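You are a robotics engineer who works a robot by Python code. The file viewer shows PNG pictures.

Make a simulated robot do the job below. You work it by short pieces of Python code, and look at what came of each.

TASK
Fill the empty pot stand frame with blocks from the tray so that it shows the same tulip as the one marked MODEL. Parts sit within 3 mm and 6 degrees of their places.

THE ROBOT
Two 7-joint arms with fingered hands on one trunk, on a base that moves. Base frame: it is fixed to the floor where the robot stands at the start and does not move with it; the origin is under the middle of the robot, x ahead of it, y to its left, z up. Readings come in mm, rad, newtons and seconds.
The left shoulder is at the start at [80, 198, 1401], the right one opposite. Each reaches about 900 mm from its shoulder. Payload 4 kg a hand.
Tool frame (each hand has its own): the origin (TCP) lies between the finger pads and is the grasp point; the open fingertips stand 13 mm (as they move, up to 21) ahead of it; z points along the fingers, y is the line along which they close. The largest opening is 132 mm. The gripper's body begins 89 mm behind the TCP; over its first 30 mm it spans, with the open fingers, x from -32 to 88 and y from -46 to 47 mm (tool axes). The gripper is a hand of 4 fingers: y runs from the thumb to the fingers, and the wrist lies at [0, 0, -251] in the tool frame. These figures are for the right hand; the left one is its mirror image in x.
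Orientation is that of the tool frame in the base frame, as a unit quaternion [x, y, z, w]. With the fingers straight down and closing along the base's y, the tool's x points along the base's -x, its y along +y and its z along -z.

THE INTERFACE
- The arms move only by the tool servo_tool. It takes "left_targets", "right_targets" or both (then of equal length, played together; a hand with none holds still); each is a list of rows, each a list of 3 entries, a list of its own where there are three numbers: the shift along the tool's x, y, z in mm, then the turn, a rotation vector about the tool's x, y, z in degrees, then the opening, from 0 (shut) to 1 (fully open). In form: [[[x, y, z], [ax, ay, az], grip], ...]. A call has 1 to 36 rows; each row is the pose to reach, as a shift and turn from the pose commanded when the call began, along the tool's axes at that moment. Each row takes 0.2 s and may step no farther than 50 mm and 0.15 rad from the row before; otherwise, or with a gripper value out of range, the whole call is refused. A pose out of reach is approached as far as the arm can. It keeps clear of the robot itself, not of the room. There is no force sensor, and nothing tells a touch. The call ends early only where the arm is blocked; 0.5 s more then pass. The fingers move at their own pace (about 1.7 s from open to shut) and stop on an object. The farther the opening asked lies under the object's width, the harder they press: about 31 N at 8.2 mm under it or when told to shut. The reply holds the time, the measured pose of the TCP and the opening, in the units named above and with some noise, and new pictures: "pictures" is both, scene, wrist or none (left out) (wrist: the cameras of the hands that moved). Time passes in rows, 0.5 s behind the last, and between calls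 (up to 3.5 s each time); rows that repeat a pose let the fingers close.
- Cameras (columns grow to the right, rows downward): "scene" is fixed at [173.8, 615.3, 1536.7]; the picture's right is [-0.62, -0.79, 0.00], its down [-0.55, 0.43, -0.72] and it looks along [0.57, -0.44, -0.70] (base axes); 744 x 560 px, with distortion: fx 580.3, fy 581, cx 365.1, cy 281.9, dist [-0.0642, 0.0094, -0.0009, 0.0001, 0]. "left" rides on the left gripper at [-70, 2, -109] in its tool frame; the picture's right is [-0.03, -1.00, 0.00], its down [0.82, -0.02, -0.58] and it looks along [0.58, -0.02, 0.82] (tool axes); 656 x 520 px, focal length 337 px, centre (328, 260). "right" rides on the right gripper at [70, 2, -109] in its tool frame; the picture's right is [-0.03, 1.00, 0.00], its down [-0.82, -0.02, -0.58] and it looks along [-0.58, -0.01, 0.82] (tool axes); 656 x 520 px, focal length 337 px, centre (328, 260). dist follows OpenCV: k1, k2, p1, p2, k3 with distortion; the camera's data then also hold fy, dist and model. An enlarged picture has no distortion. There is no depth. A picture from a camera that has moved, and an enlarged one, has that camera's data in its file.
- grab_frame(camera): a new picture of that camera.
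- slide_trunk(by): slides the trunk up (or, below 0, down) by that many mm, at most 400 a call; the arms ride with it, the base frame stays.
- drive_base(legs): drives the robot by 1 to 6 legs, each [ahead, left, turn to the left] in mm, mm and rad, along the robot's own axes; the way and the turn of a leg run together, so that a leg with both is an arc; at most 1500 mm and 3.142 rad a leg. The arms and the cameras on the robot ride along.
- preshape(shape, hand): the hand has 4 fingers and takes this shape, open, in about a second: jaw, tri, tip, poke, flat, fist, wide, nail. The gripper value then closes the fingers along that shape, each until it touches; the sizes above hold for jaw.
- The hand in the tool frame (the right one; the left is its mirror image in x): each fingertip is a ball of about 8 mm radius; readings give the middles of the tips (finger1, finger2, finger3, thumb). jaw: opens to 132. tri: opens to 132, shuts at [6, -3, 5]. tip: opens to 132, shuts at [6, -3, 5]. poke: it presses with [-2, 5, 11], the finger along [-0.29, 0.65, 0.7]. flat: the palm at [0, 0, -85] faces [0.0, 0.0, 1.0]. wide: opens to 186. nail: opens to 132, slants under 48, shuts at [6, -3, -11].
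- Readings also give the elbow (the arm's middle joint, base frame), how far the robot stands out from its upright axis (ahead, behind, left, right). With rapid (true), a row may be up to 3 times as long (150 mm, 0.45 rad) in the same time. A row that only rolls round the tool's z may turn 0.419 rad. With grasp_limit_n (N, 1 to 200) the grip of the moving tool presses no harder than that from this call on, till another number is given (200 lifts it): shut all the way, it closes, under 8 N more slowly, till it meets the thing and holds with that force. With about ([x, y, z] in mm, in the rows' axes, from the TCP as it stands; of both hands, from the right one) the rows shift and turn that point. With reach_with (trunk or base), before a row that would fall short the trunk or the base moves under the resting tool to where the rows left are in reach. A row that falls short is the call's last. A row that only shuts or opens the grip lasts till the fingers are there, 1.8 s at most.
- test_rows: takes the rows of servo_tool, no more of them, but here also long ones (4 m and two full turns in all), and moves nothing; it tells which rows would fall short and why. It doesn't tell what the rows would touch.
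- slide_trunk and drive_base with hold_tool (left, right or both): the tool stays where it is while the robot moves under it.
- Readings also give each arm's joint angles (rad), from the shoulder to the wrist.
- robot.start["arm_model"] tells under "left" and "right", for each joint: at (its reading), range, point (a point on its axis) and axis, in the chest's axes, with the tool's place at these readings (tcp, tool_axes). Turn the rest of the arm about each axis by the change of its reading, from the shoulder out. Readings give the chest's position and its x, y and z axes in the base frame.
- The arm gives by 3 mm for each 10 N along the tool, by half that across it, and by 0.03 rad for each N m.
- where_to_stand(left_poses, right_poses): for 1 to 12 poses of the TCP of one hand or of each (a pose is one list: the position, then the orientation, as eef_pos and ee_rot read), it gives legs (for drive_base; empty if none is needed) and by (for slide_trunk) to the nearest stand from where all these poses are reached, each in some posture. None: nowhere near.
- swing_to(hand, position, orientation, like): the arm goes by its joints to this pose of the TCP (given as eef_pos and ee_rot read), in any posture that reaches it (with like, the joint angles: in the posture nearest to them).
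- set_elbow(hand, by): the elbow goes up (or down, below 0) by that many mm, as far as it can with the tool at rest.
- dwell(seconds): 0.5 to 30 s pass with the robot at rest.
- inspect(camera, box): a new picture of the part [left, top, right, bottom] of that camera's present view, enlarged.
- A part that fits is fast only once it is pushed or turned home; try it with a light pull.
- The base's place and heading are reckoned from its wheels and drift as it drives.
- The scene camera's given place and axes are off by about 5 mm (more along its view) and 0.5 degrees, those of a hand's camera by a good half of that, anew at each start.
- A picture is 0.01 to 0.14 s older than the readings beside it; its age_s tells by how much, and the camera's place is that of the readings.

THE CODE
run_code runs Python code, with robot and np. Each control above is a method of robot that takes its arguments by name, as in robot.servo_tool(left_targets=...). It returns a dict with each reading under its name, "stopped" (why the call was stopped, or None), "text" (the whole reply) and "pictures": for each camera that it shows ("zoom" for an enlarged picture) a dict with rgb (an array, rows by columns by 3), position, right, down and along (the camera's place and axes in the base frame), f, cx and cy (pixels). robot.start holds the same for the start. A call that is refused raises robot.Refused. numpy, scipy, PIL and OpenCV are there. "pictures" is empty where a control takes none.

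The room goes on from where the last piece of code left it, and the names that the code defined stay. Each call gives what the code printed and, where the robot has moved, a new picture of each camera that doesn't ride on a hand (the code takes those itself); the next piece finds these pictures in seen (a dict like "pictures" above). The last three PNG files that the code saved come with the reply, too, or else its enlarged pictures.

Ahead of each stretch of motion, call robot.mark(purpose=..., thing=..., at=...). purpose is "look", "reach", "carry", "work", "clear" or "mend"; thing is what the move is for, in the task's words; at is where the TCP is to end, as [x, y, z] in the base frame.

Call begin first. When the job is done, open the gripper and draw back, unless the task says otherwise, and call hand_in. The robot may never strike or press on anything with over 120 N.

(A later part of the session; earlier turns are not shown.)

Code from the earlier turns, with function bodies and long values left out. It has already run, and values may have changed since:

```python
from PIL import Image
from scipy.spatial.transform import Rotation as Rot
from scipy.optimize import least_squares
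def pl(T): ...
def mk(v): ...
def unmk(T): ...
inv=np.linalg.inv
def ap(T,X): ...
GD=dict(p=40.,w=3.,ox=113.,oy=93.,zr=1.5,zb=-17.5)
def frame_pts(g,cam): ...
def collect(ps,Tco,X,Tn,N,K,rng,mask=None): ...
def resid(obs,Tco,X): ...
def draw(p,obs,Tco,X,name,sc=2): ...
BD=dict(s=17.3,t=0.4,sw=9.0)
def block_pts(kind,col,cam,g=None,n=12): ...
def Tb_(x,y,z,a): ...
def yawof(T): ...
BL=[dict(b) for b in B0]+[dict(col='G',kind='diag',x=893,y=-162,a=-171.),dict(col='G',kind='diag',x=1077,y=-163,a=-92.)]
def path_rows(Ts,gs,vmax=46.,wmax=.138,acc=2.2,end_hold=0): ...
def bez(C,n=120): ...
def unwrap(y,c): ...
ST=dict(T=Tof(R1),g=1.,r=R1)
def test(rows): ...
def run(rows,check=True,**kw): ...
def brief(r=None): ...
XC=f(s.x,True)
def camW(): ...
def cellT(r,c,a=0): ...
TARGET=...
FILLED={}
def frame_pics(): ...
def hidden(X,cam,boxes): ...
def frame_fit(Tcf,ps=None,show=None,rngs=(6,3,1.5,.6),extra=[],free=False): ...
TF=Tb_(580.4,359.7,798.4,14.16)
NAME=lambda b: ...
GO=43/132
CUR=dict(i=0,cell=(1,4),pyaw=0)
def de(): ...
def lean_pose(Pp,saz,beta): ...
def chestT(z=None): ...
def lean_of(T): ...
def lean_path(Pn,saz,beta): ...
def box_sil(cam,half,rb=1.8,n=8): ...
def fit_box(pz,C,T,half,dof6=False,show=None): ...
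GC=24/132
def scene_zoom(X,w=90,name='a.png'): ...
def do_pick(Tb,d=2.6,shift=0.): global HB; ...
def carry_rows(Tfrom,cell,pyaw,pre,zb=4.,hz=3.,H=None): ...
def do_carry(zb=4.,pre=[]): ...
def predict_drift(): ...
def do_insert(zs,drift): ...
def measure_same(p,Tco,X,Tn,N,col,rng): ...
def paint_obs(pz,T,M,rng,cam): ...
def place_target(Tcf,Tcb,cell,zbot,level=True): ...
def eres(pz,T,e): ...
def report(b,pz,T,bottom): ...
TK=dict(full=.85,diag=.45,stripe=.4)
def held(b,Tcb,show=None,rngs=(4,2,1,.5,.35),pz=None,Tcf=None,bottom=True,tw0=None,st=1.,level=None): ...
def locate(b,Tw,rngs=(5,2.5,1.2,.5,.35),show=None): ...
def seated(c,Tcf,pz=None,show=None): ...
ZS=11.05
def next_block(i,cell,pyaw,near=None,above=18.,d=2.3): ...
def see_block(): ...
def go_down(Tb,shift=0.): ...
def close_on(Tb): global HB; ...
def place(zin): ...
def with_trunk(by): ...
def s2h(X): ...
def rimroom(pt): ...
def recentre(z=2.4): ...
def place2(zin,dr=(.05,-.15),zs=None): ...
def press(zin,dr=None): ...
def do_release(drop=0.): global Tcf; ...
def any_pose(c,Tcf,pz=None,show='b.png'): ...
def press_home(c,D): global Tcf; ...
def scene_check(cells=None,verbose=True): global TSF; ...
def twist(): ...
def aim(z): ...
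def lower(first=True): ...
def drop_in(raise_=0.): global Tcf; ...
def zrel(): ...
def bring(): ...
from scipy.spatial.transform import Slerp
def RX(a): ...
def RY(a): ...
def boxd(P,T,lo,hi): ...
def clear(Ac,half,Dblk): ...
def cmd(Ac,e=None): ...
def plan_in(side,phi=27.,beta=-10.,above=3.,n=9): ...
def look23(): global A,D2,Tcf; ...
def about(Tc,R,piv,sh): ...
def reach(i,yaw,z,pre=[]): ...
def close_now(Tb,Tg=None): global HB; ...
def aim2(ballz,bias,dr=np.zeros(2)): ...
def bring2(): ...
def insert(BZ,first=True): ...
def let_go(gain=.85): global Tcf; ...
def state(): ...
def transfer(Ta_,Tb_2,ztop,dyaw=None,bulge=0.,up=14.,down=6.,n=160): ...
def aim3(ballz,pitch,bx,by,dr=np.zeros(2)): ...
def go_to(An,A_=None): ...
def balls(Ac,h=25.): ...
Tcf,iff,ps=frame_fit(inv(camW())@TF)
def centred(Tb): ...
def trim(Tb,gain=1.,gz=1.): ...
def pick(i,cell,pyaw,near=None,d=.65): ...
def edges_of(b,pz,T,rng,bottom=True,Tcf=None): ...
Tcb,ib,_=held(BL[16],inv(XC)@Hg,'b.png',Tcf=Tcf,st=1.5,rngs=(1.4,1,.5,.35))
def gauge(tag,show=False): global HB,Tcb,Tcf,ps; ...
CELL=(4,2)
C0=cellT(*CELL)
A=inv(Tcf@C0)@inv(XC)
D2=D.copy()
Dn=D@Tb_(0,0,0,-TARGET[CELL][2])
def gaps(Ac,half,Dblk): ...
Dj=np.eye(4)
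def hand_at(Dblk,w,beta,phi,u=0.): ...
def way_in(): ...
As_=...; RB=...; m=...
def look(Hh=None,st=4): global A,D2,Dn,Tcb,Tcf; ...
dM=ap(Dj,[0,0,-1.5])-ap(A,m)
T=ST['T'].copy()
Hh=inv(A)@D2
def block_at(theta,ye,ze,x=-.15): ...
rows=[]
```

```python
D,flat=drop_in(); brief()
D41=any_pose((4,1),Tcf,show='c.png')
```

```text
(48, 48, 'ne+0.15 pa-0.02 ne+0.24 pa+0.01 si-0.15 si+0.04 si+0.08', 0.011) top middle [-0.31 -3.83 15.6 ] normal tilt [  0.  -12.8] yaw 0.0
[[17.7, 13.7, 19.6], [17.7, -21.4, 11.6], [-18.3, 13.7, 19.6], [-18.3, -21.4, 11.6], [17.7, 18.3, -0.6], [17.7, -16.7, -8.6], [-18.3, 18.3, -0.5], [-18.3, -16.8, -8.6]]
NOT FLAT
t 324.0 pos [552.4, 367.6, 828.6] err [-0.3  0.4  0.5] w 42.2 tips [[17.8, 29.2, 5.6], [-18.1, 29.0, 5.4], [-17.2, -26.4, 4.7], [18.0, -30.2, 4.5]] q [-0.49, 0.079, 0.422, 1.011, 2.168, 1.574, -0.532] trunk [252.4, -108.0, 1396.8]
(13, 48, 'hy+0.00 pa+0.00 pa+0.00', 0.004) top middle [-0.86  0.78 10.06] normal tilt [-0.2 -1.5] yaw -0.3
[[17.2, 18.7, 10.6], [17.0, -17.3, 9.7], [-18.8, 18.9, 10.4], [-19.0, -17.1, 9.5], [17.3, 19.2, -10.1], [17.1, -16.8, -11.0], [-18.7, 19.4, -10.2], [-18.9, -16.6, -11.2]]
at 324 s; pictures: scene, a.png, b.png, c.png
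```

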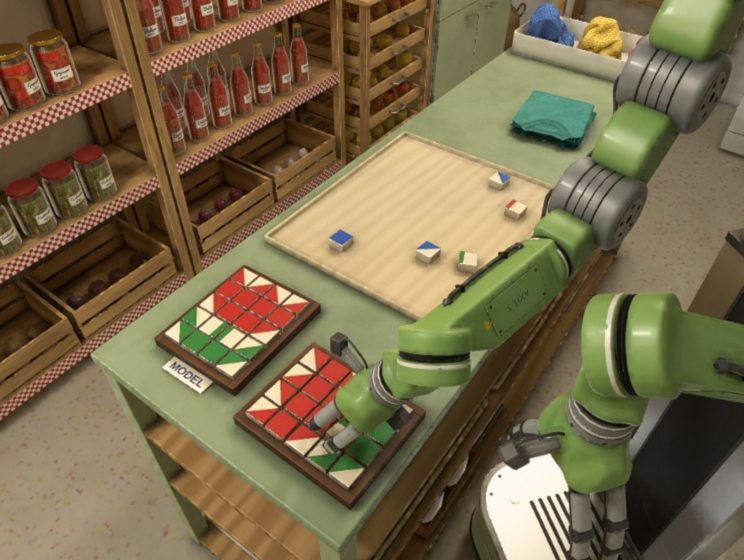

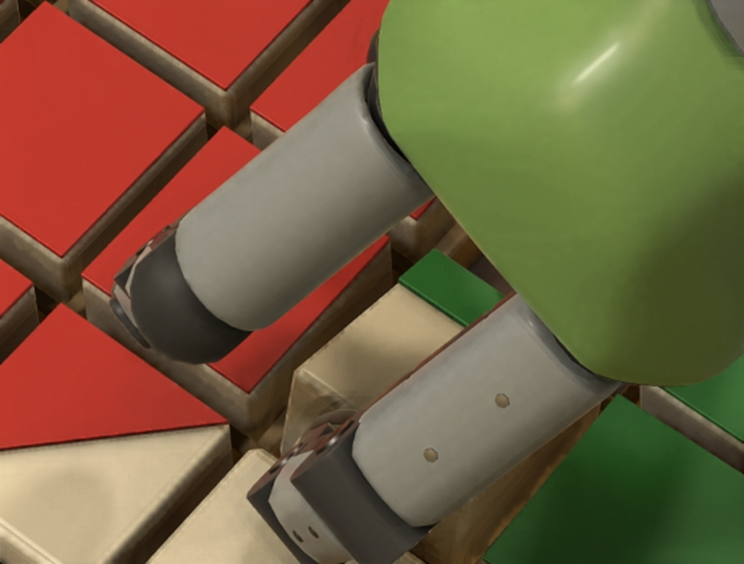

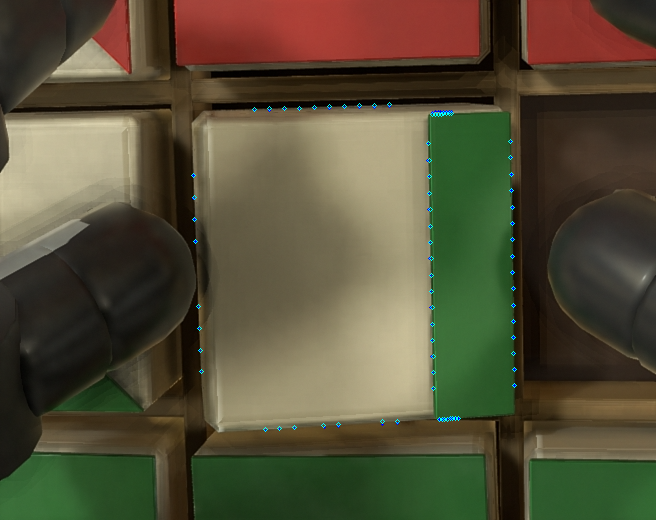

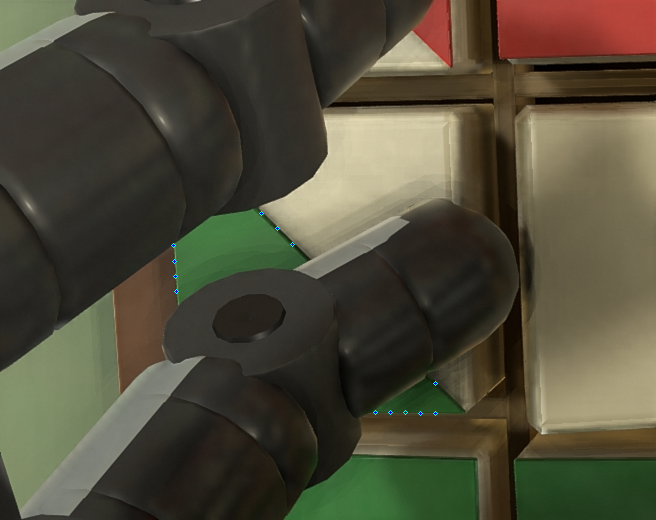

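```python
A=inv(Tcf@C0)@inv(XC); Dn=D@Tb_(0,0,0,-TARGET[CELL][2]); tl=np.array([-18,-29.3,5]); tip=ap(A,tl); print(tip)
tg=np.array([2.,7.,20.6]); zt=33.5; Rt=RY(-14)@RB
Pn=np.vstack([bez([tip,[tip[0],tip[1],zt+1],[tg[0],tg[1]+4,zt+3],[tg[0],tg[1],zt-2.5]],50)[:-1],np.linspace([tg[0],tg[1],zt-2.5],tg,12)])
sl=Slerp([0,1],Rot.from_matrix([A[:3,:3],Rt])); Ts=[]
for k,p_ in enumerate(Pn):
    An=np.eye(4); An[:3,:3]=sl(np.clip((k-5)/44,0,1)).as_matrix(); An[:3,3]=p_-An[:3,:3]@tl; Ts.append(go_to(An))
rows=[(T,GO) for T,_ in path_rows(Ts,0,vmax=np.r_[np.full(49,12.),np.full(12,4.)],wmax=.09,acc=1.)]
for T,_ in rows:
    An=A@inv(ST['T'])@T; print(ap(An,tl).round(1),gaps(An,29.3,Dn).min(0))
robot.mark(purpose='mend',thing=NAME(BL[16]),at=rows[-1][0][:3,3].round(1).tolist())
run(rows); brief()
Tcf,iff,ps=frame_fit(inv(camW())@TF); A=inv(Tcf@C0)@inv(XC); print('tip',ap(A,tl).round(1),'frame',unmk(camW()@Tcf)[[0,1,2,5]].round(1))
scene_zoom(ap(TF,C0[:3,3]+[0,0,11]),w=100); D=any_pose(CELL,Tcf)
```

```text
[ 0.38085331 25.1707303  20.51663107]
[ 0.5 24.5 25.5] [ 4.  14.4  4.3]
[ 0.9 20.5 31.4] [ 9.9 21.1  5.6]
[ 1.5 14.7 33.8] [12.8 23.3  5.8]
[ 1.9  9.3 32.9] [14.3 22.3  3.2]
[ 2.   7.  29.6] [11.2 19.8  0.6]
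[ 2.  7. 26.] [ 8.9 16.3 -2.9]
[ 2.   7.  22.4] [ 7.4 12.9 -5.4]
[ 2.   7.  20.6] [ 6.1 11.2 -5.8]
t 326.1 pos [561.5, 353.1, 831.6] err [-0.   1.   3.9] w 43.0 tips [[17.8, 29.2, 5.6], [-18.1, 29.0, 5.4], [-18.4, -28.2, 4.7], [18.0, -30.2, 4.5]] q [-0.34, 0.136, 0.485, 0.942, 2.37, 1.773, -0.867] trunk [252.5, -107.6, 1396.9]
tip [-19.3   9.4  25.4] frame [600.7 363.7 799.2  14.1]
Traceback (most recent call last):
  File "code146", line 13, in <module>
    scene_zoom(ap(TF,C0[:3,3]+[0,0,11]),w=100); D=any_pose(CELL,Tcf)
                                                  ~~~~~~~~^^^^^^^^^^
  File "code88", line 12, in any_pose
    T,ib,_=held(bb,best[1],show,pz=pz,bottom=False,st=4,rngs=(.5,.35)); D=inv(C0)@T
           ~~~~^^^^^^^^^^^^^^^^^^^^^^^^^^^^^^^^^^^^^^^^^^^^^^^^^^^^^^^
  File "code65", line 10, in held
    if not E: raise RuntimeError('block not seen')
              ^^^^^^^^^^^^^^^^^^^^^^^^^^^^^^^^^^^^
RuntimeError: block not seen
at 326 s; pictures: scene, a.png
```

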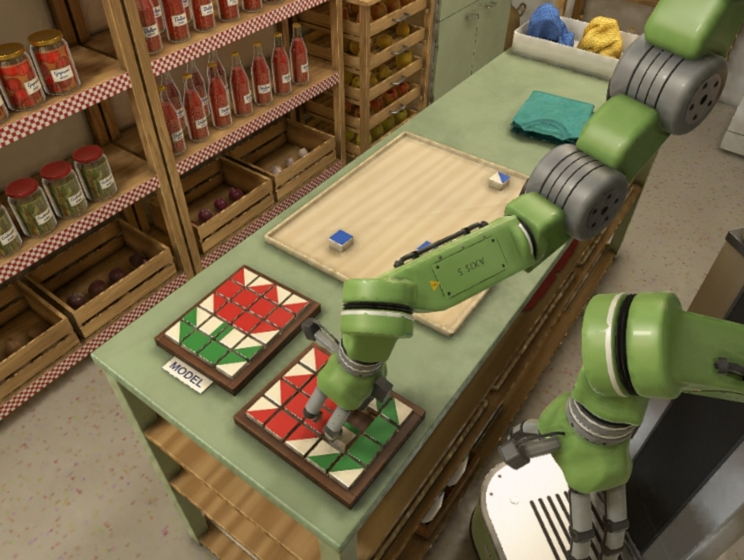

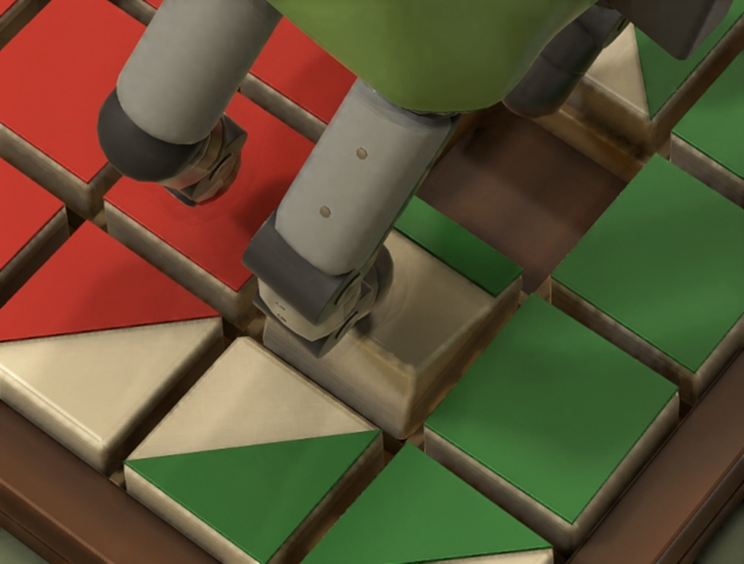

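```python
ST['p']=robot.grab_frame(camera='right')['pictures']['right']
Image.fromarray(ST['p']['rgb']).resize((1312,1040),Image.BICUBIC).save('c.png')
TF2=Tb_(580.5,359.0,797.6,14.25); Tcf=inv(camW())@TF2; A=inv(Tcf@C0)@inv(XC); print('tip',ap(A,tl).round(1))
try: D=any_pose(CELL,Tcf)
except Exception as e: print(e)
```

```text
tip [ 1.6  9.  27.1]
(48, 48, 'ne+0.04 pa-0.00 ne-0.00 pa+0.00 si-0.00', 0.009) top middle [-1.2  -4.26 16.65] normal tilt [  0.1 -14.8] yaw -0.1
[[16.8, 13.1, 21.3], [16.8, -21.7, 12.0], [-19.2, 13.2, 21.3], [-19.2, -21.6, 12.0], [16.8, 18.4, 1.3], [16.7, -16.3, -8.0], [-19.2, 18.5, 1.3], [-19.3, -16.3, -8.0]]
at 326 s; pictures: c.png, b.png
```

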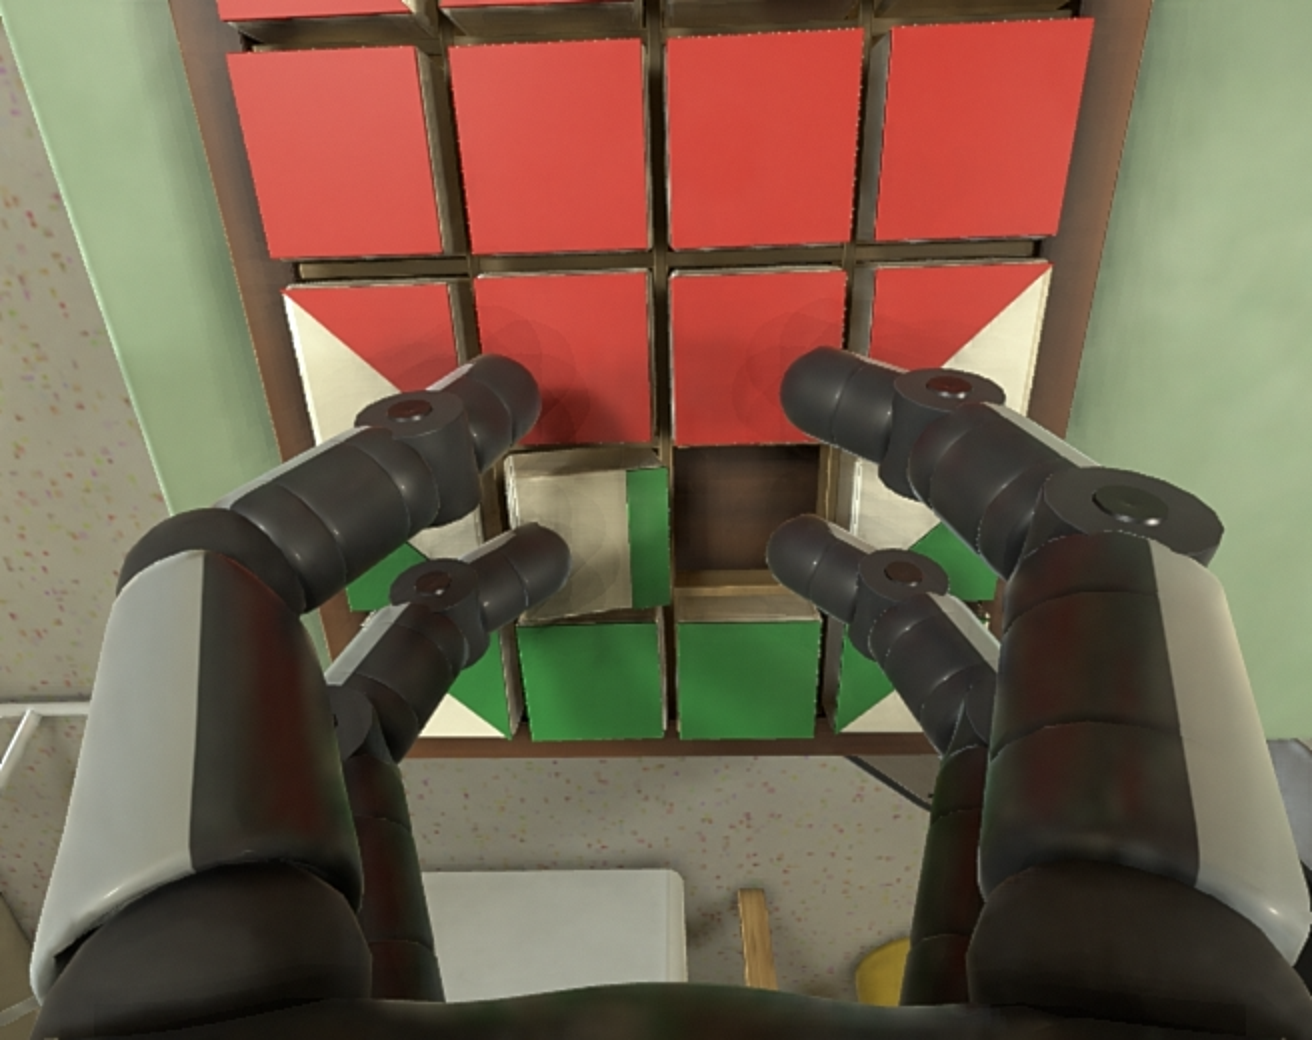

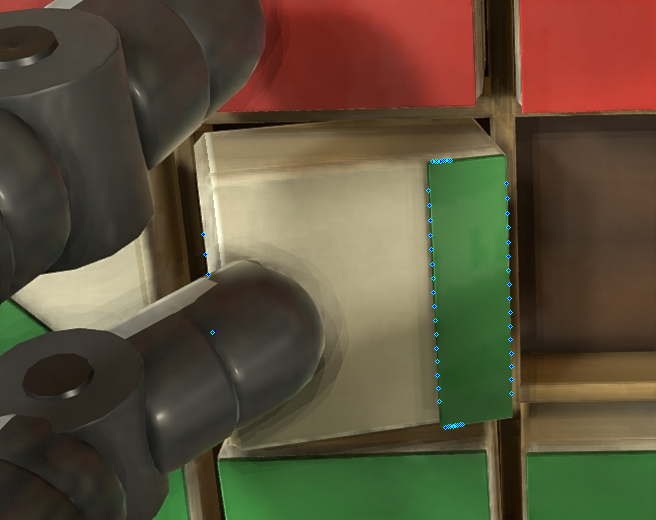

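```python
def frame_fit2(Tcf,cells=None,show=None):
    """frame edges for y, seated full blocks for x and height"""
    ps=frame_pics(); T=Tcf.copy()
    boxes=[(cellT(*c)[:3,3]+[-19.3,-19.3,-10],cellT(*c)[:3,3]+[19.3,19.3,10.5]) for c in FILLED]
    cells=cells or [c for c in FILLED if TARGET[c][1]=='full' and c!=CUR['cell']]
    for rng in (3,1.5,.9):
        cam=inv(T)[:3,3]; M=frame_pts(GD,cam); vis=~hidden(M[0],cam,boxes)&(ap(T,M[0])[:,2]>30)
        obs=collect(ps,T,*M,min(rng,1.2),vis) if rng<2 else []; ob=[]
        for c in cells:
            Cc=cellT(*c)@Tb_(0,0,ZS,0); BD['t']=TK['full']; Mb=block_pts('full',TARGET[c][0],ap(inv(Cc),cam),n=8); X=ap(Cc,Mb[0])
            o=collect(ps,T,X,Mb[1],Mb[2],Mb[3],min(rng,2.))
            if o: ob.append((o,X))
        def f(v):
            D_=T@mk(v[:6]); r=[resid(obs,D_,M[0])] if obs else []
            r+=[resid(o,D_,X+np.r_[v[6+2*k:8+2*k],0]) for k,(o,X) in enumerate(ob)]
            return np.concatenate(r+[v[6:]*.25,v[:6]*[.003,.003,.003,.3,.3,.003]])
        s=least_squares(f,np.zeros(6+2*len(ob)),loss='cauchy',f_scale=max(.1,rng/6)); T=T@mk(s.x[:6])
    J=s.jac; sd=np.sqrt(np.diag(np.linalg.pinv(J.T@J)))[:6]*.1
    if show: Image.fromarray(np.vstack([np.hstack([draw(ps[i+j],obs+[q for o,X in ob for q in o],T,M[0][vis],None,1) for j in (0,1)]) for i in (0,2)])).save(show)
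    return T,(len(s.fun),round(float(np.median(np.abs(s.fun))),3),sd.round(2).tolist()),s.x[6:].round(2)
Tcf,iff,off=frame_fit2(inv(camW())@TF2,show='c.png'); print(iff,off,unmk(camW()@Tcf).round(1))
A=inv(Tcf@C0)@inv(XC); print('tip',ap(A,tl).round(1))
D=any_pose(CELL,Tcf)
scene_zoom(ap(TF,C0[:3,3]+[-12,10,6]),w=45)
```

```text
(386, 0.053, [0.17, 0.06, 0.03, 0.06, 0.04, 0.03]) [-0.16  0.26 -0.12  0.56 -0.1   0.16  0.77  0.12  0.38  0.42 -0.16  0.16
 -0.06 -0.43  0.    0.46] [5.795e+02 3.583e+02 7.993e+02 0.000e+00 1.000e-01 1.420e+01]
tip [ 2.7  9.4 25.4]
(48, 48, 'ne+0.07 pa-0.00 ne-0.02 pa+0.00', 0.008) top middle [ 0.03 -3.87 15.37] normal tilt [ -0.6 -14.9] yaw 0.1
[[18.0, 13.5, 20.2], [18.1, -21.3, 10.9], [-18.0, 13.5, 19.8], [-17.9, -21.2, 10.5], [18.2, 18.9, 0.2], [18.3, -15.9, -9.1], [-17.8, 18.9, -0.1], [-17.7, -15.9, -9.5]]
at 326 s; pictures: c.png, b.png, a.png
```

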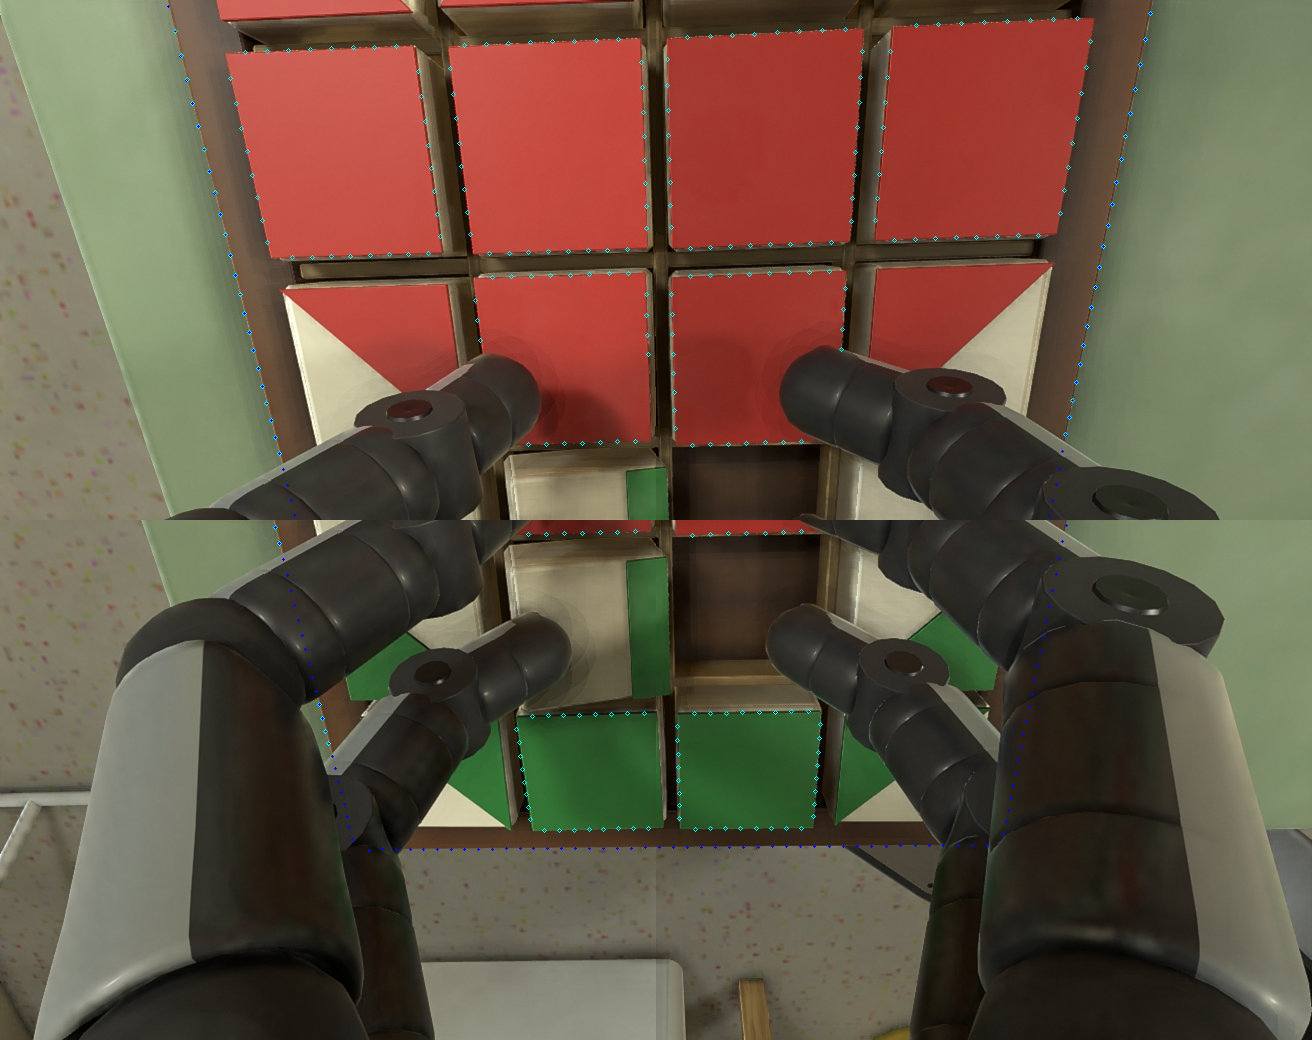

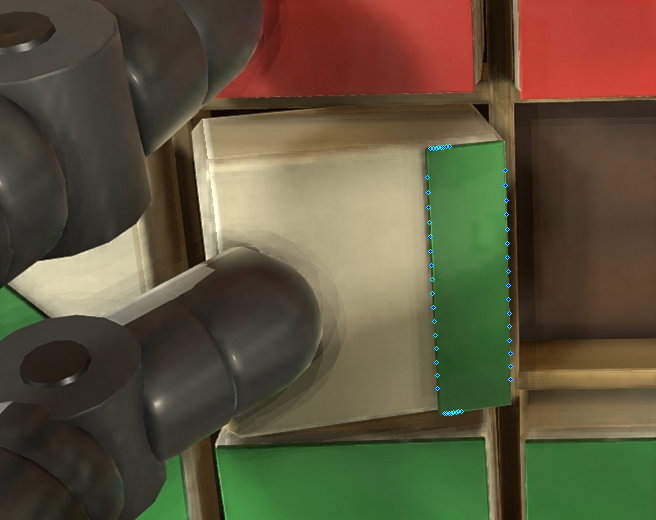

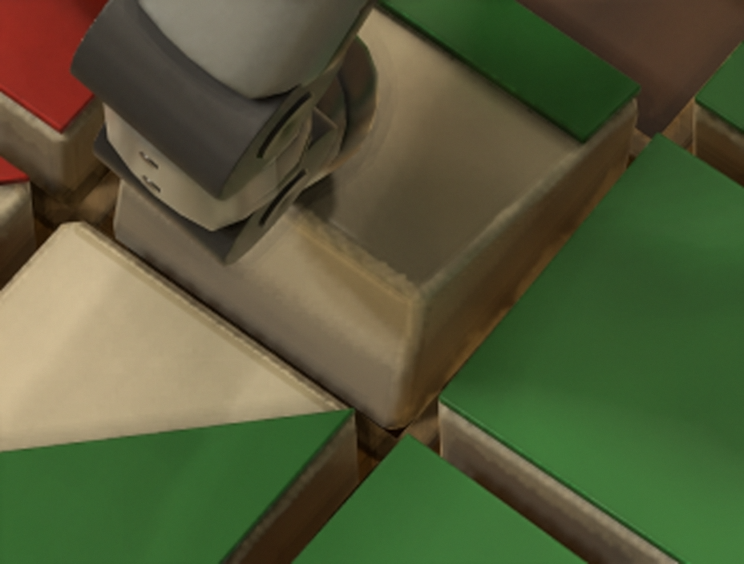

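```python
Dn=Dj.copy(); D2=Dj@Tb_(0,0,0,TARGET[CELL][2]); BETA,PHI,WW=18.3,30.,-.4
At=hand_at(Dj,WW+1.2,BETA,PHI); A0=A.copy(); tip=ap(A0,tl); tg=ap(At,tl); print(tip,tg,gaps(At,29.3,Dj).tolist())
Pn=np.vstack([np.linspace(tip,tip+[0,0,4],6)[:-1],bez([tip+[0,0,4],tip+[0,2,12],tg+[0,-2,14],tg],56)])
sl=Slerp([0,1],Rot.from_matrix([A0[:3,:3],At[:3,:3]])); Ts=[]; eC=np.array([-1.5,.7,1.0])
for k,p_ in enumerate(Pn):
    An=np.eye(4); An[:3,:3]=sl(np.clip((k-4)/54,0,1)).as_matrix(); An[:3,3]=p_-An[:3,:3]@tl; Ts.append(cmd(An,eC))
rows=[(T,GO) for T,_ in path_rows(Ts,0,vmax=12.,wmax=.1,acc=1.2)]
for T,_ in rows:
    An=inv(C0)@inv(TF)@T; An[:3,3]+=eC; print(ap(An,tl).round(1),gaps(An,29.3,Dj).min(0))
print(test(rows)[:200])
```

```text
[ 2.6634886   9.43786015 25.38176116] [-0.4        23.70976289 24.82235706] [[3.8, 4.4, 3.3], [4.3, 16.9, 3.5], [1.2, 19.8, 16.9], [21.4, 32.6, 18.4]]
[ 2.7  9.5 29.7] [12.4 19.3  0.2]
[ 2.2 12.  33.8] [14.  20.6  4.7]
[ 1.3 15.8 35.4] [14.4 21.6  8. ]
[ 0.3 19.8 33.8] [12.9 17.9  7.6]
[-0.3 22.9 28.6] [5.6 8.3 3.9]
[-0.4 23.7 24.8] [1.2 4.4 3.3]
every row is in reach
at 326 s; pictures: scene
```

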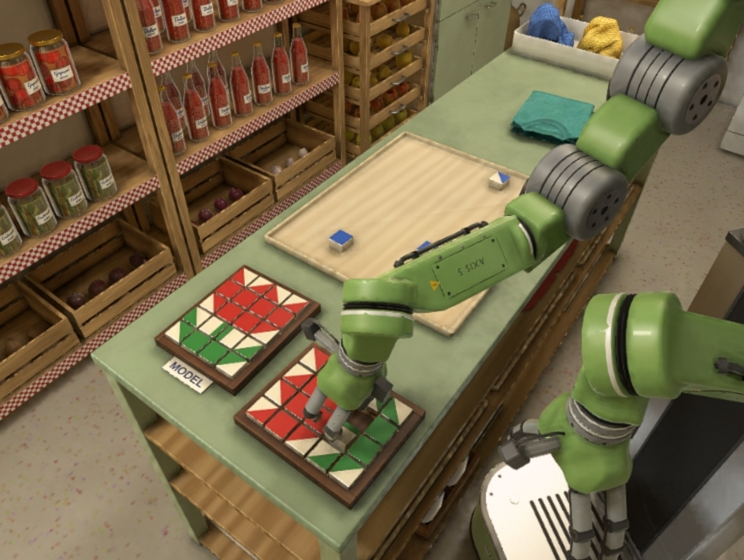

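```python
PHI=31.5; At=hand_at(Dj,WW+1.2,BETA,PHI); sl=Slerp([0,1],Rot.from_matrix([A0[:3,:3],At[:3,:3]])); Ts=[]
for k,p_ in enumerate(Pn):
    An=np.eye(4); An[:3,:3]=sl(np.clip((k-4)/54,0,1)).as_matrix(); An[:3,3]=p_-An[:3,:3]@tl; Ts.append(cmd(An,eC))
rows=[(T,GO) for T,_ in path_rows(Ts,0,vmax=12.,wmax=.1,acc=1.2)]
robot.mark(purpose='mend',thing=NAME(BL[16]),at=rows[-1][0][:3,3].round(1).tolist())
run(rows); brief()
def look(Hh=None,st=4):
    global Tcf,D2,A,Tcb,Dn
    Tcf,iff,off=frame_fit2(inv(camW())@TF2); A=inv(Tcf@C0)@inv(XC)
    T1,i1,_=frame_fit(Tcf,rngs=(1.5,.6)); print('edges only',unmk(inv(Tcf)@T1)[:3].round(2),i1)
    if max(i1[2][:2])<.12: Tcf=T1; A=inv(Tcf@C0)@inv(XC)
    scene_zoom(ap(TF,C0[:3,3]+[0,0,11]),w=90)
    g=Tcf@C0@D2 if Hh is None else inv(XC)@Hh
    Tcb,ib,pz=held(BL[CUR['i']],g,'b.png',Tcf=Tcf,bottom=False,st=st,rngs=(2,1.4,1.4,.8,.5,.35)); D2=inv(Tcf@C0)@Tcb; Dn=D2@Tb_(0,0,0,-TARGET[CELL][2])
    print('frame',unmk(camW()@Tcf)[[0,1,2,5]].round(1),iff,ib,'top',D2[:3,3].round(2),'tilt',np.degrees(D2[:2,2]).round(1),'yaw',round(unwrap(yawof(D2)*4,0)/4,2))
    print('bottom corners',ap(Dn,[[x,y,-20.6] for x in(18,-18) for y in(18,-18)]).round(2).tolist())
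    print('tips',balls(A).round(1).tolist(),'in block',ap(inv(Dn),balls(A)[:2]).round(1).tolist())
look(st=1.)
```

```text
t 327.6 pos [551.4, 363.1, 826.7] err [-1.  -0.8  0.7] w 43.1 tips [[17.8, 29.2, 5.6], [-18.1, 29.0, 5.4], [-18.2, -28.7, 5.0], [18.0, -30.2, 4.5]] q [-0.49, -0.054, 0.405, 1.162, 2.222, 1.368, -0.349] trunk [252.5, -107.2, 1396.8]
edges only [ 0.01  0.   -0.01] (98, 0.01, [0.04, 0.05, 0.04, 0.06, 0.03, 0.02])
frame [580.2 358.9 796.1  14.2] (414, 0.034, [0.04, 0.04, 0.03, 0.04, 0.02, 0.02]) (48, 48, 'pa+0.01 pa-0.02 ne-0.03 pa+0.01 si-0.02 si+0.02 si+0.15', 0.008) top [-0.64 -3.98 14.56] tilt [ -0.3 -14.1] yaw -0.0
bottom corners [[17.45, 18.5, -0.92], [17.45, -16.4, -9.75], [-18.55, 18.54, -1.08], [-18.55, -16.36, -9.91]]
tips [[-0.8, -28.1, 7.9], [-0.5, 19.5, 23.3], [30.0, -33.9, 25.7], [30.2, 13.6, 41.1]] in block [[-0.1, -25.0, -0.5], [0.1, 24.9, 2.7]]
at 328 s; pictures: scene, a.png, b.png
```

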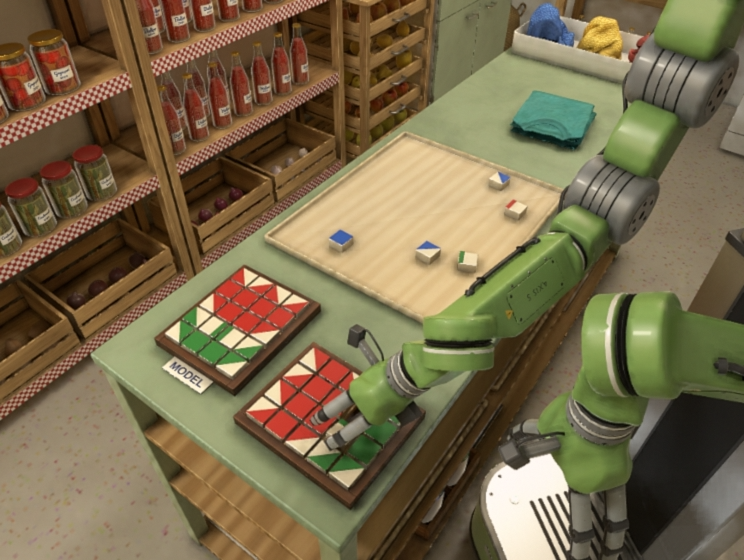

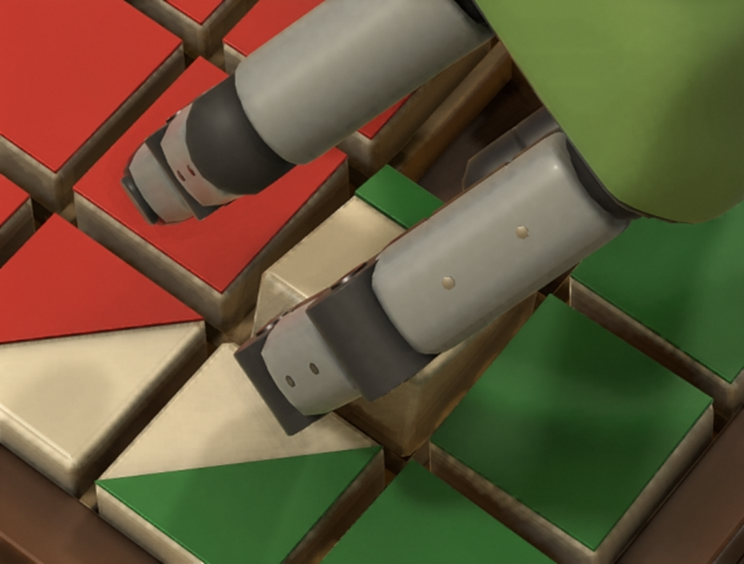

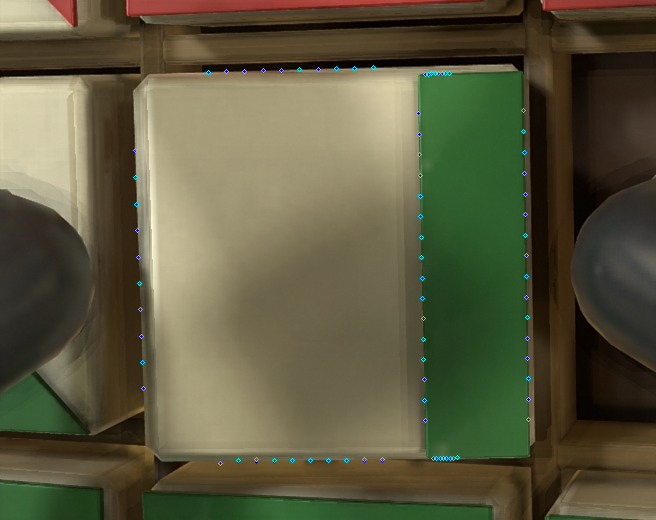

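```python
T=ST['T'].copy(); T[:3,3]+=TF[:3,:3]@np.array([.1,.4,-1.4])
robot.mark(purpose='mend',thing=NAME(BL[16]),at=T[:3,3].round(1).tolist())
run([(T,GO),(T,GC),(T,GC)],check=False,grasp_limit_n=3); brief(); look(st=1.5)
```

```text
t 333.1 pos [552.1, 364.3, 824.9] err [-0.3  0.   0.3] w 29.8 tips [[17.9, 19.7, 3.6], [-18.8, 23.5, 4.5], [-17.3, -23.9, 5.1], [18.7, -21.0, 4.2]] q [-0.489, -0.049, 0.4, 1.157, 2.224, 1.36, -0.346] trunk [252.6, -107.1, 1396.8]
edges only [ 0.01 -0.01 -0.01] (95, 0.012, [0.05, 0.06, 0.04, 0.06, 0.03, 0.02])
frame [581.4 359.1 797.7  14.3] (377, 0.033, [0.04, 0.04, 0.03, 0.04, 0.03, 0.02]) (48, 48, 'pa+0.01 pa-0.03 ne-0.01 pa+0.01 si+0.01 si-0.03 si+0.19', 0.009) top [-0.57 -3.95 14.57] tilt [ -0.1 -13.3] yaw -0.02
bottom corners [[17.49, 18.33, -1.24], [17.48, -16.68, -9.61], [-18.51, 18.37, -1.33], [-18.52, -16.65, -9.7]]
tips [[-0.4, -27.6, 5.3], [-0.2, 19.9, 20.8], [30.3, -33.6, 23.2], [30.5, 14.0, 38.6]] in block [[0.1, -25.2, -3.5], [0.3, 24.6, 0.5]]
at 333 s; pictures: scene, a.png, b.png
```

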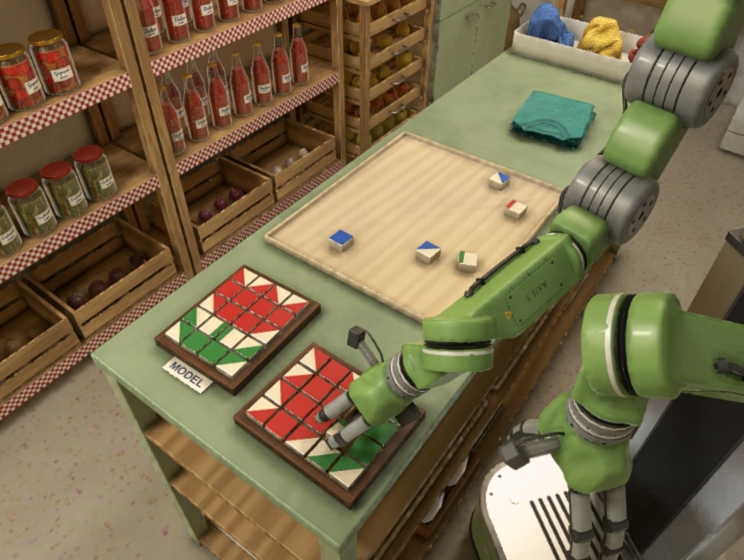

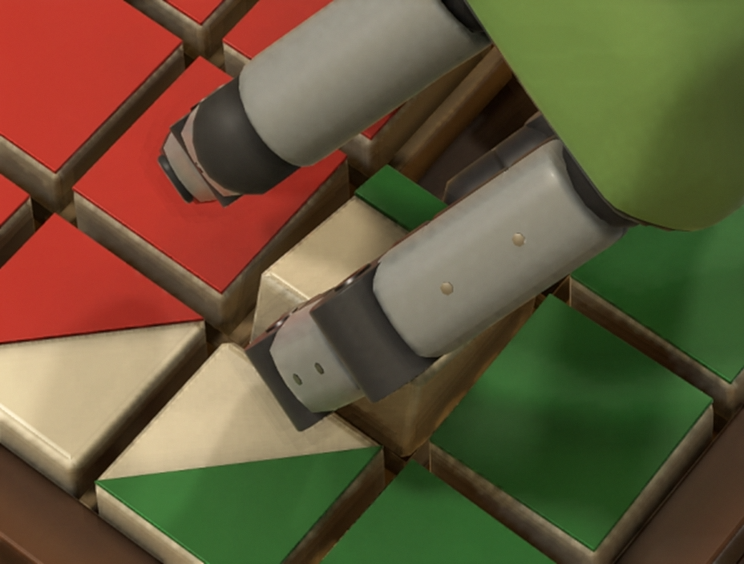

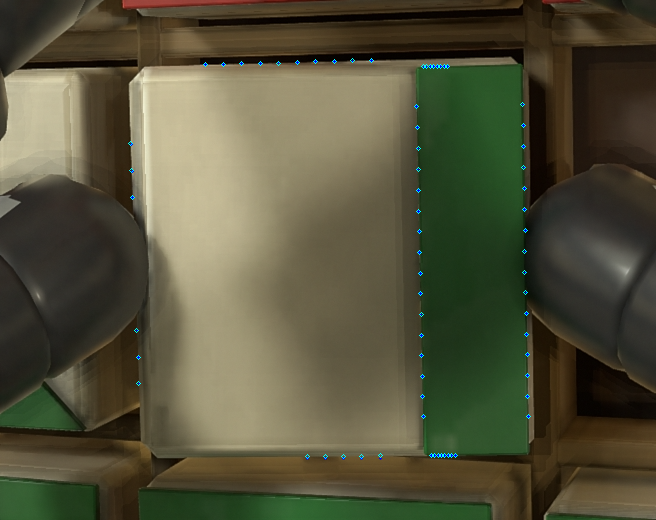

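```python
Hh=inv(A)@D2; Dm=block_at(14.3,18.6,-.6,-.5); rows=[]
for th,ye,ze,x in [(12.5,18.45,.1,-.4),(9.5,18.15,.35,-.25),(7,17.9,.3,-.15)]:
    An=block_at(th,ye,ze,x)@inv(Dm)@A; rows.append((go_to(An),GC)); print(balls(An)[:2].round(1).tolist(),gaps(An,25,block_at(th,ye,ze,x))[:,:2].tolist())
robot.mark(purpose='mend',thing=NAME(BL[16]),at=rows[-1][0][:3,3].round(1).tolist())
run(rows); brief(); look(Hh,st=2)
```

```text
[[-0.3, -27.6, 7.5], [-0.1, 20.4, 21.4]] [[6.0, 1.7], [0.7, 12.7], [3.1, 18.1], [18.7, 29.7]]
[[-0.2, -27.4, 10.1], [0.0, 21.2, 21.5]] [[8.3, 3.8], [0.5, 12.7], [6.0, 20.2], [18.8, 29.8]]
[[-0.1, -27.2, 12.1], [0.1, 21.9, 21.3]] [[10.1, 5.4], [0.1, 12.4], [8.2, 21.8], [18.5, 29.6]]
t 334.1 pos [551.9, 367.1, 828.9] err [-0.1 -0.1  0.2] w 29.7 tips [[17.9, 19.7, 3.6], [-18.8, 23.5, 4.5], [-17.3, -23.9, 5.1], [18.7, -21.0, 4.2]] q [-0.503, 0.035, 0.417, 1.061, 2.164, 1.51, -0.457] trunk [253.0, -107.3, 1396.9]
edges only [-0.02  0.06  0.01] (92, 0.013, [0.06, 0.06, 0.03, 0.07, 0.04, 0.02])
frame [581.  359.1 796.2  14.3] (381, 0.035, [0.04, 0.04, 0.03, 0.04, 0.03, 0.02]) (48, 48, 'pa+0.01 pa-0.02 ne-0.02 pa+0.01 si-0.01 si+0.00 si+0.15', 0.008) top [-0.67 -1.68 18.78] tilt [-0.3 -6.3] yaw -0.03
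bottom corners [[17.46, 18.46, 0.39], [17.44, -17.32, -3.58], [-18.54, 18.5, 0.18], [-18.56, -17.28, -3.79]]
tips [[-0.5, -26.5, 12.8], [-0.5, 22.6, 22.2], [30.2, -30.0, 31.3], [30.2, 19.1, 40.7]] in block [[0.2, -25.3, -3.2], [0.2, 24.5, 0.7]]
at 334 s; pictures: scene, a.png, b.png
```

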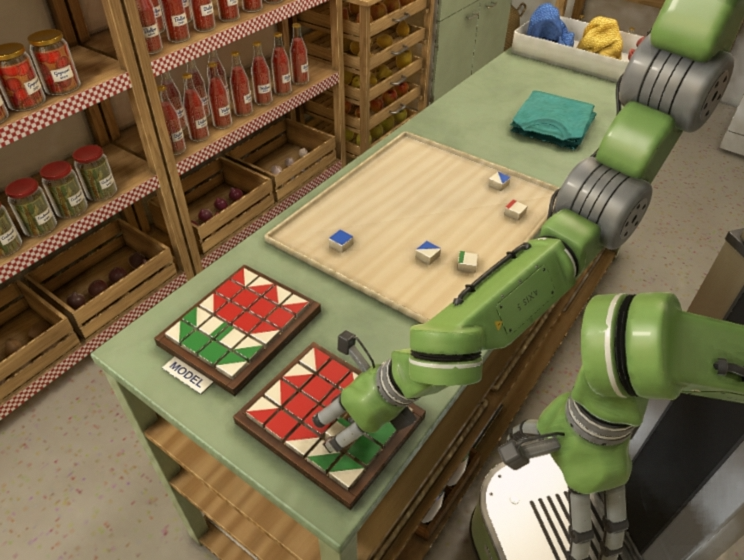

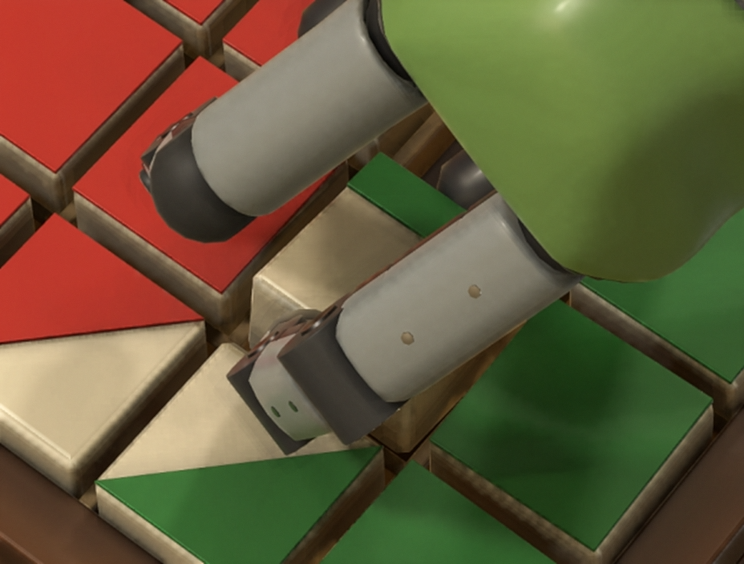

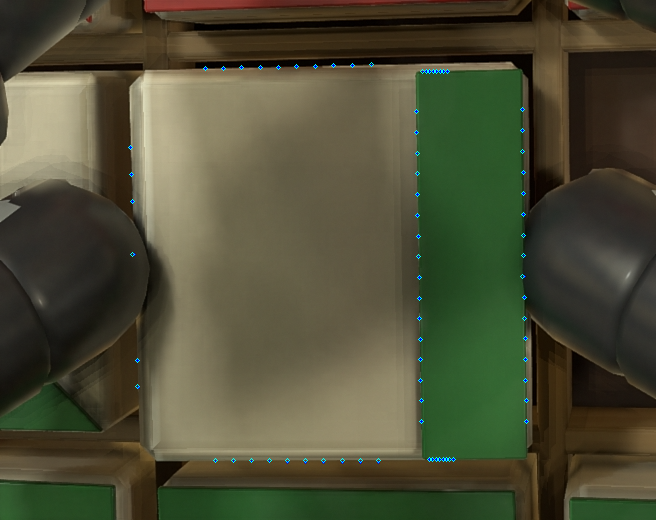

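```python
Hh=inv(A)@D2
T=ST['T'].copy(); T[:3,3]+=TF[:3,:3]@np.array([.3,-.85,0]); T2=T.copy(); T2[2,3]-=.45
run([(T,GC),(T2,GC)],check=False); brief(); look(Hh,st=1)
```

```text
t 334.6 pos [551.9, 364.9, 828.5] err [-0.6 -1.5  0.3] w 29.7 tips [[17.9, 19.7, 3.6], [-18.8, 23.5, 4.5], [-17.3, -23.9, 5.1], [18.7, -21.0, 4.2]] q [-0.501, 0.031, 0.417, 1.065, 2.168, 1.508, -0.459] trunk [253.1, -107.6, 1396.9]
edges only [-0.01  0.05  0.  ] (92, 0.012, [0.06, 0.06, 0.03, 0.07, 0.04, 0.02])
frame [581.7 359.3 797.3  14.2] (387, 0.035, [0.05, 0.04, 0.03, 0.04, 0.03, 0.02]) (48, 48, 'pa+0.01 pa-0.02 ne-0.01 pa+0.01 si-0.01 si-0.00 si+0.16', 0.007) top [-0.38 -2.95 18.07] tilt [-0.1 -6.5] yaw -0.02
bottom corners [[17.65, 17.27, -0.33], [17.64, -18.5, -4.43], [-18.35, 17.28, -0.38], [-18.36, -18.48, -4.47]]
tips [[-0.2, -27.8, 12.1], [-0.1, 21.3, 21.4], [30.5, -31.4, 30.5], [30.6, 17.7, 39.8]] in block [[0.2, -25.4, -3.1], [0.3, 24.5, 0.5]]
at 335 s; pictures: scene, a.png, b.png
```

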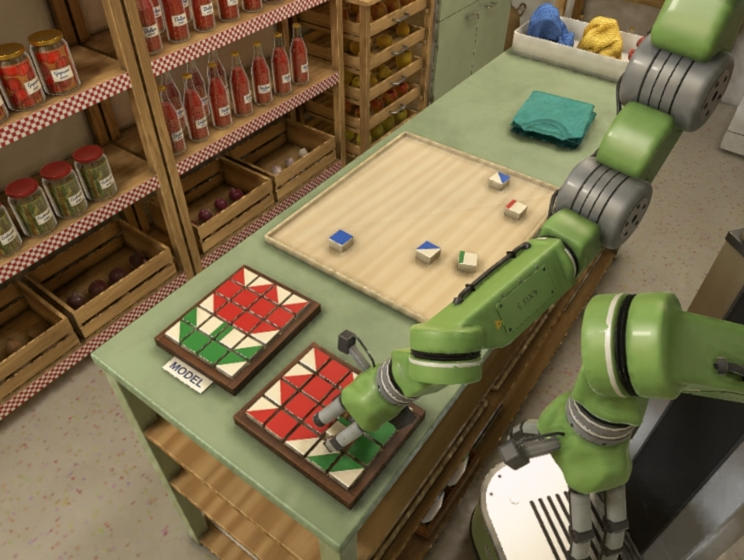

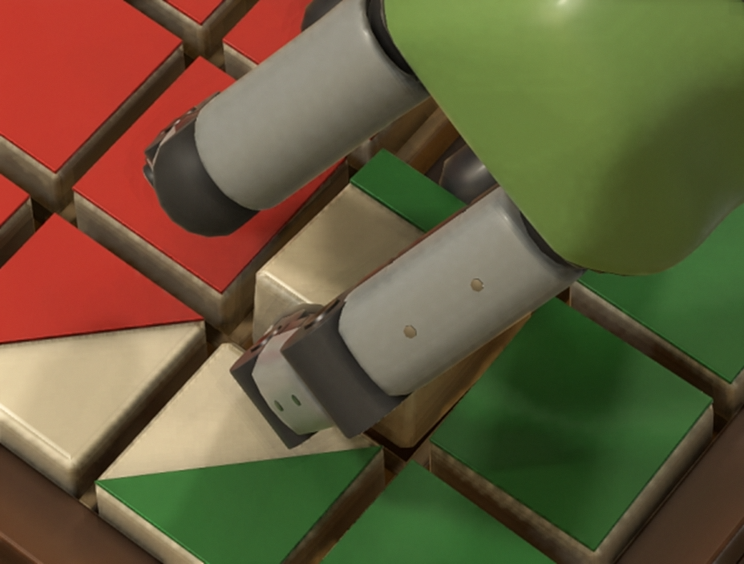

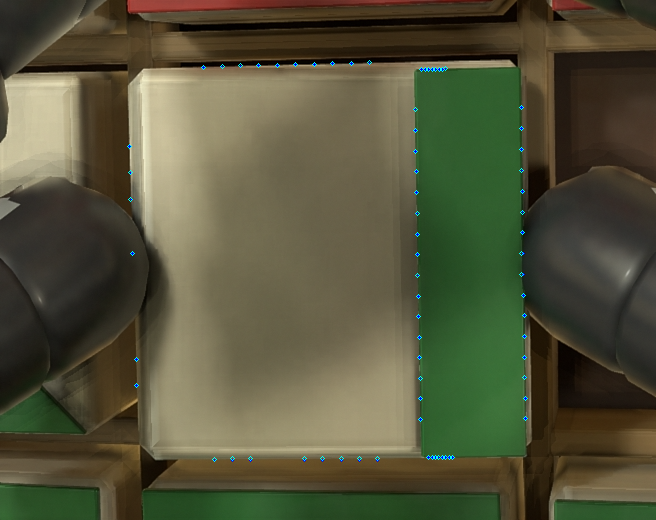

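```python
robot.mark(purpose='clear',thing=NAME(BL[16]),at=ST['T'][:3,3].round(1).tolist())
run([(ST['T'],GO),(ST['T'],GO)],check=False); brief()
Tcf,iff,off=frame_fit2(inv(camW())@TF2); A=inv(Tcf@C0)@inv(XC); scene_zoom(ap(TF,C0[:3,3]+[0,0,11]),w=90); D=any_pose(CELL,Tcf)
```

```text
t 335.8 pos [551.9, 364.7, 828.4] err [-0.6 -1.7  0.2] w 42.2 tips [[17.9, 29.6, 5.6], [-17.4, 30.5, 4.8], [-17.6, -29.6, 5.5], [18.3, -29.4, 5.3]] q [-0.501, 0.031, 0.417, 1.065, 2.168, 1.508, -0.459] trunk [253.1, -107.6, 1396.9]
(48, 48, 'pa+0.00 pa-0.00 pa+0.00 ne+0.04 si-0.01', 0.009) top middle [-0.37 -0.67 11.96] normal tilt [ 0.5 -4.4] yaw 0.1
[[17.6, 17.3, 13.2], [17.6, -18.6, 10.4], [-18.4, 17.2, 13.5], [-18.4, -18.7, 10.7], [17.4, 18.9, -7.4], [17.5, -17.0, -10.2], [-18.6, 18.8, -7.1], [-18.5, -17.1, -9.9]]
at 336 s; pictures: scene, a.png, b.png
```

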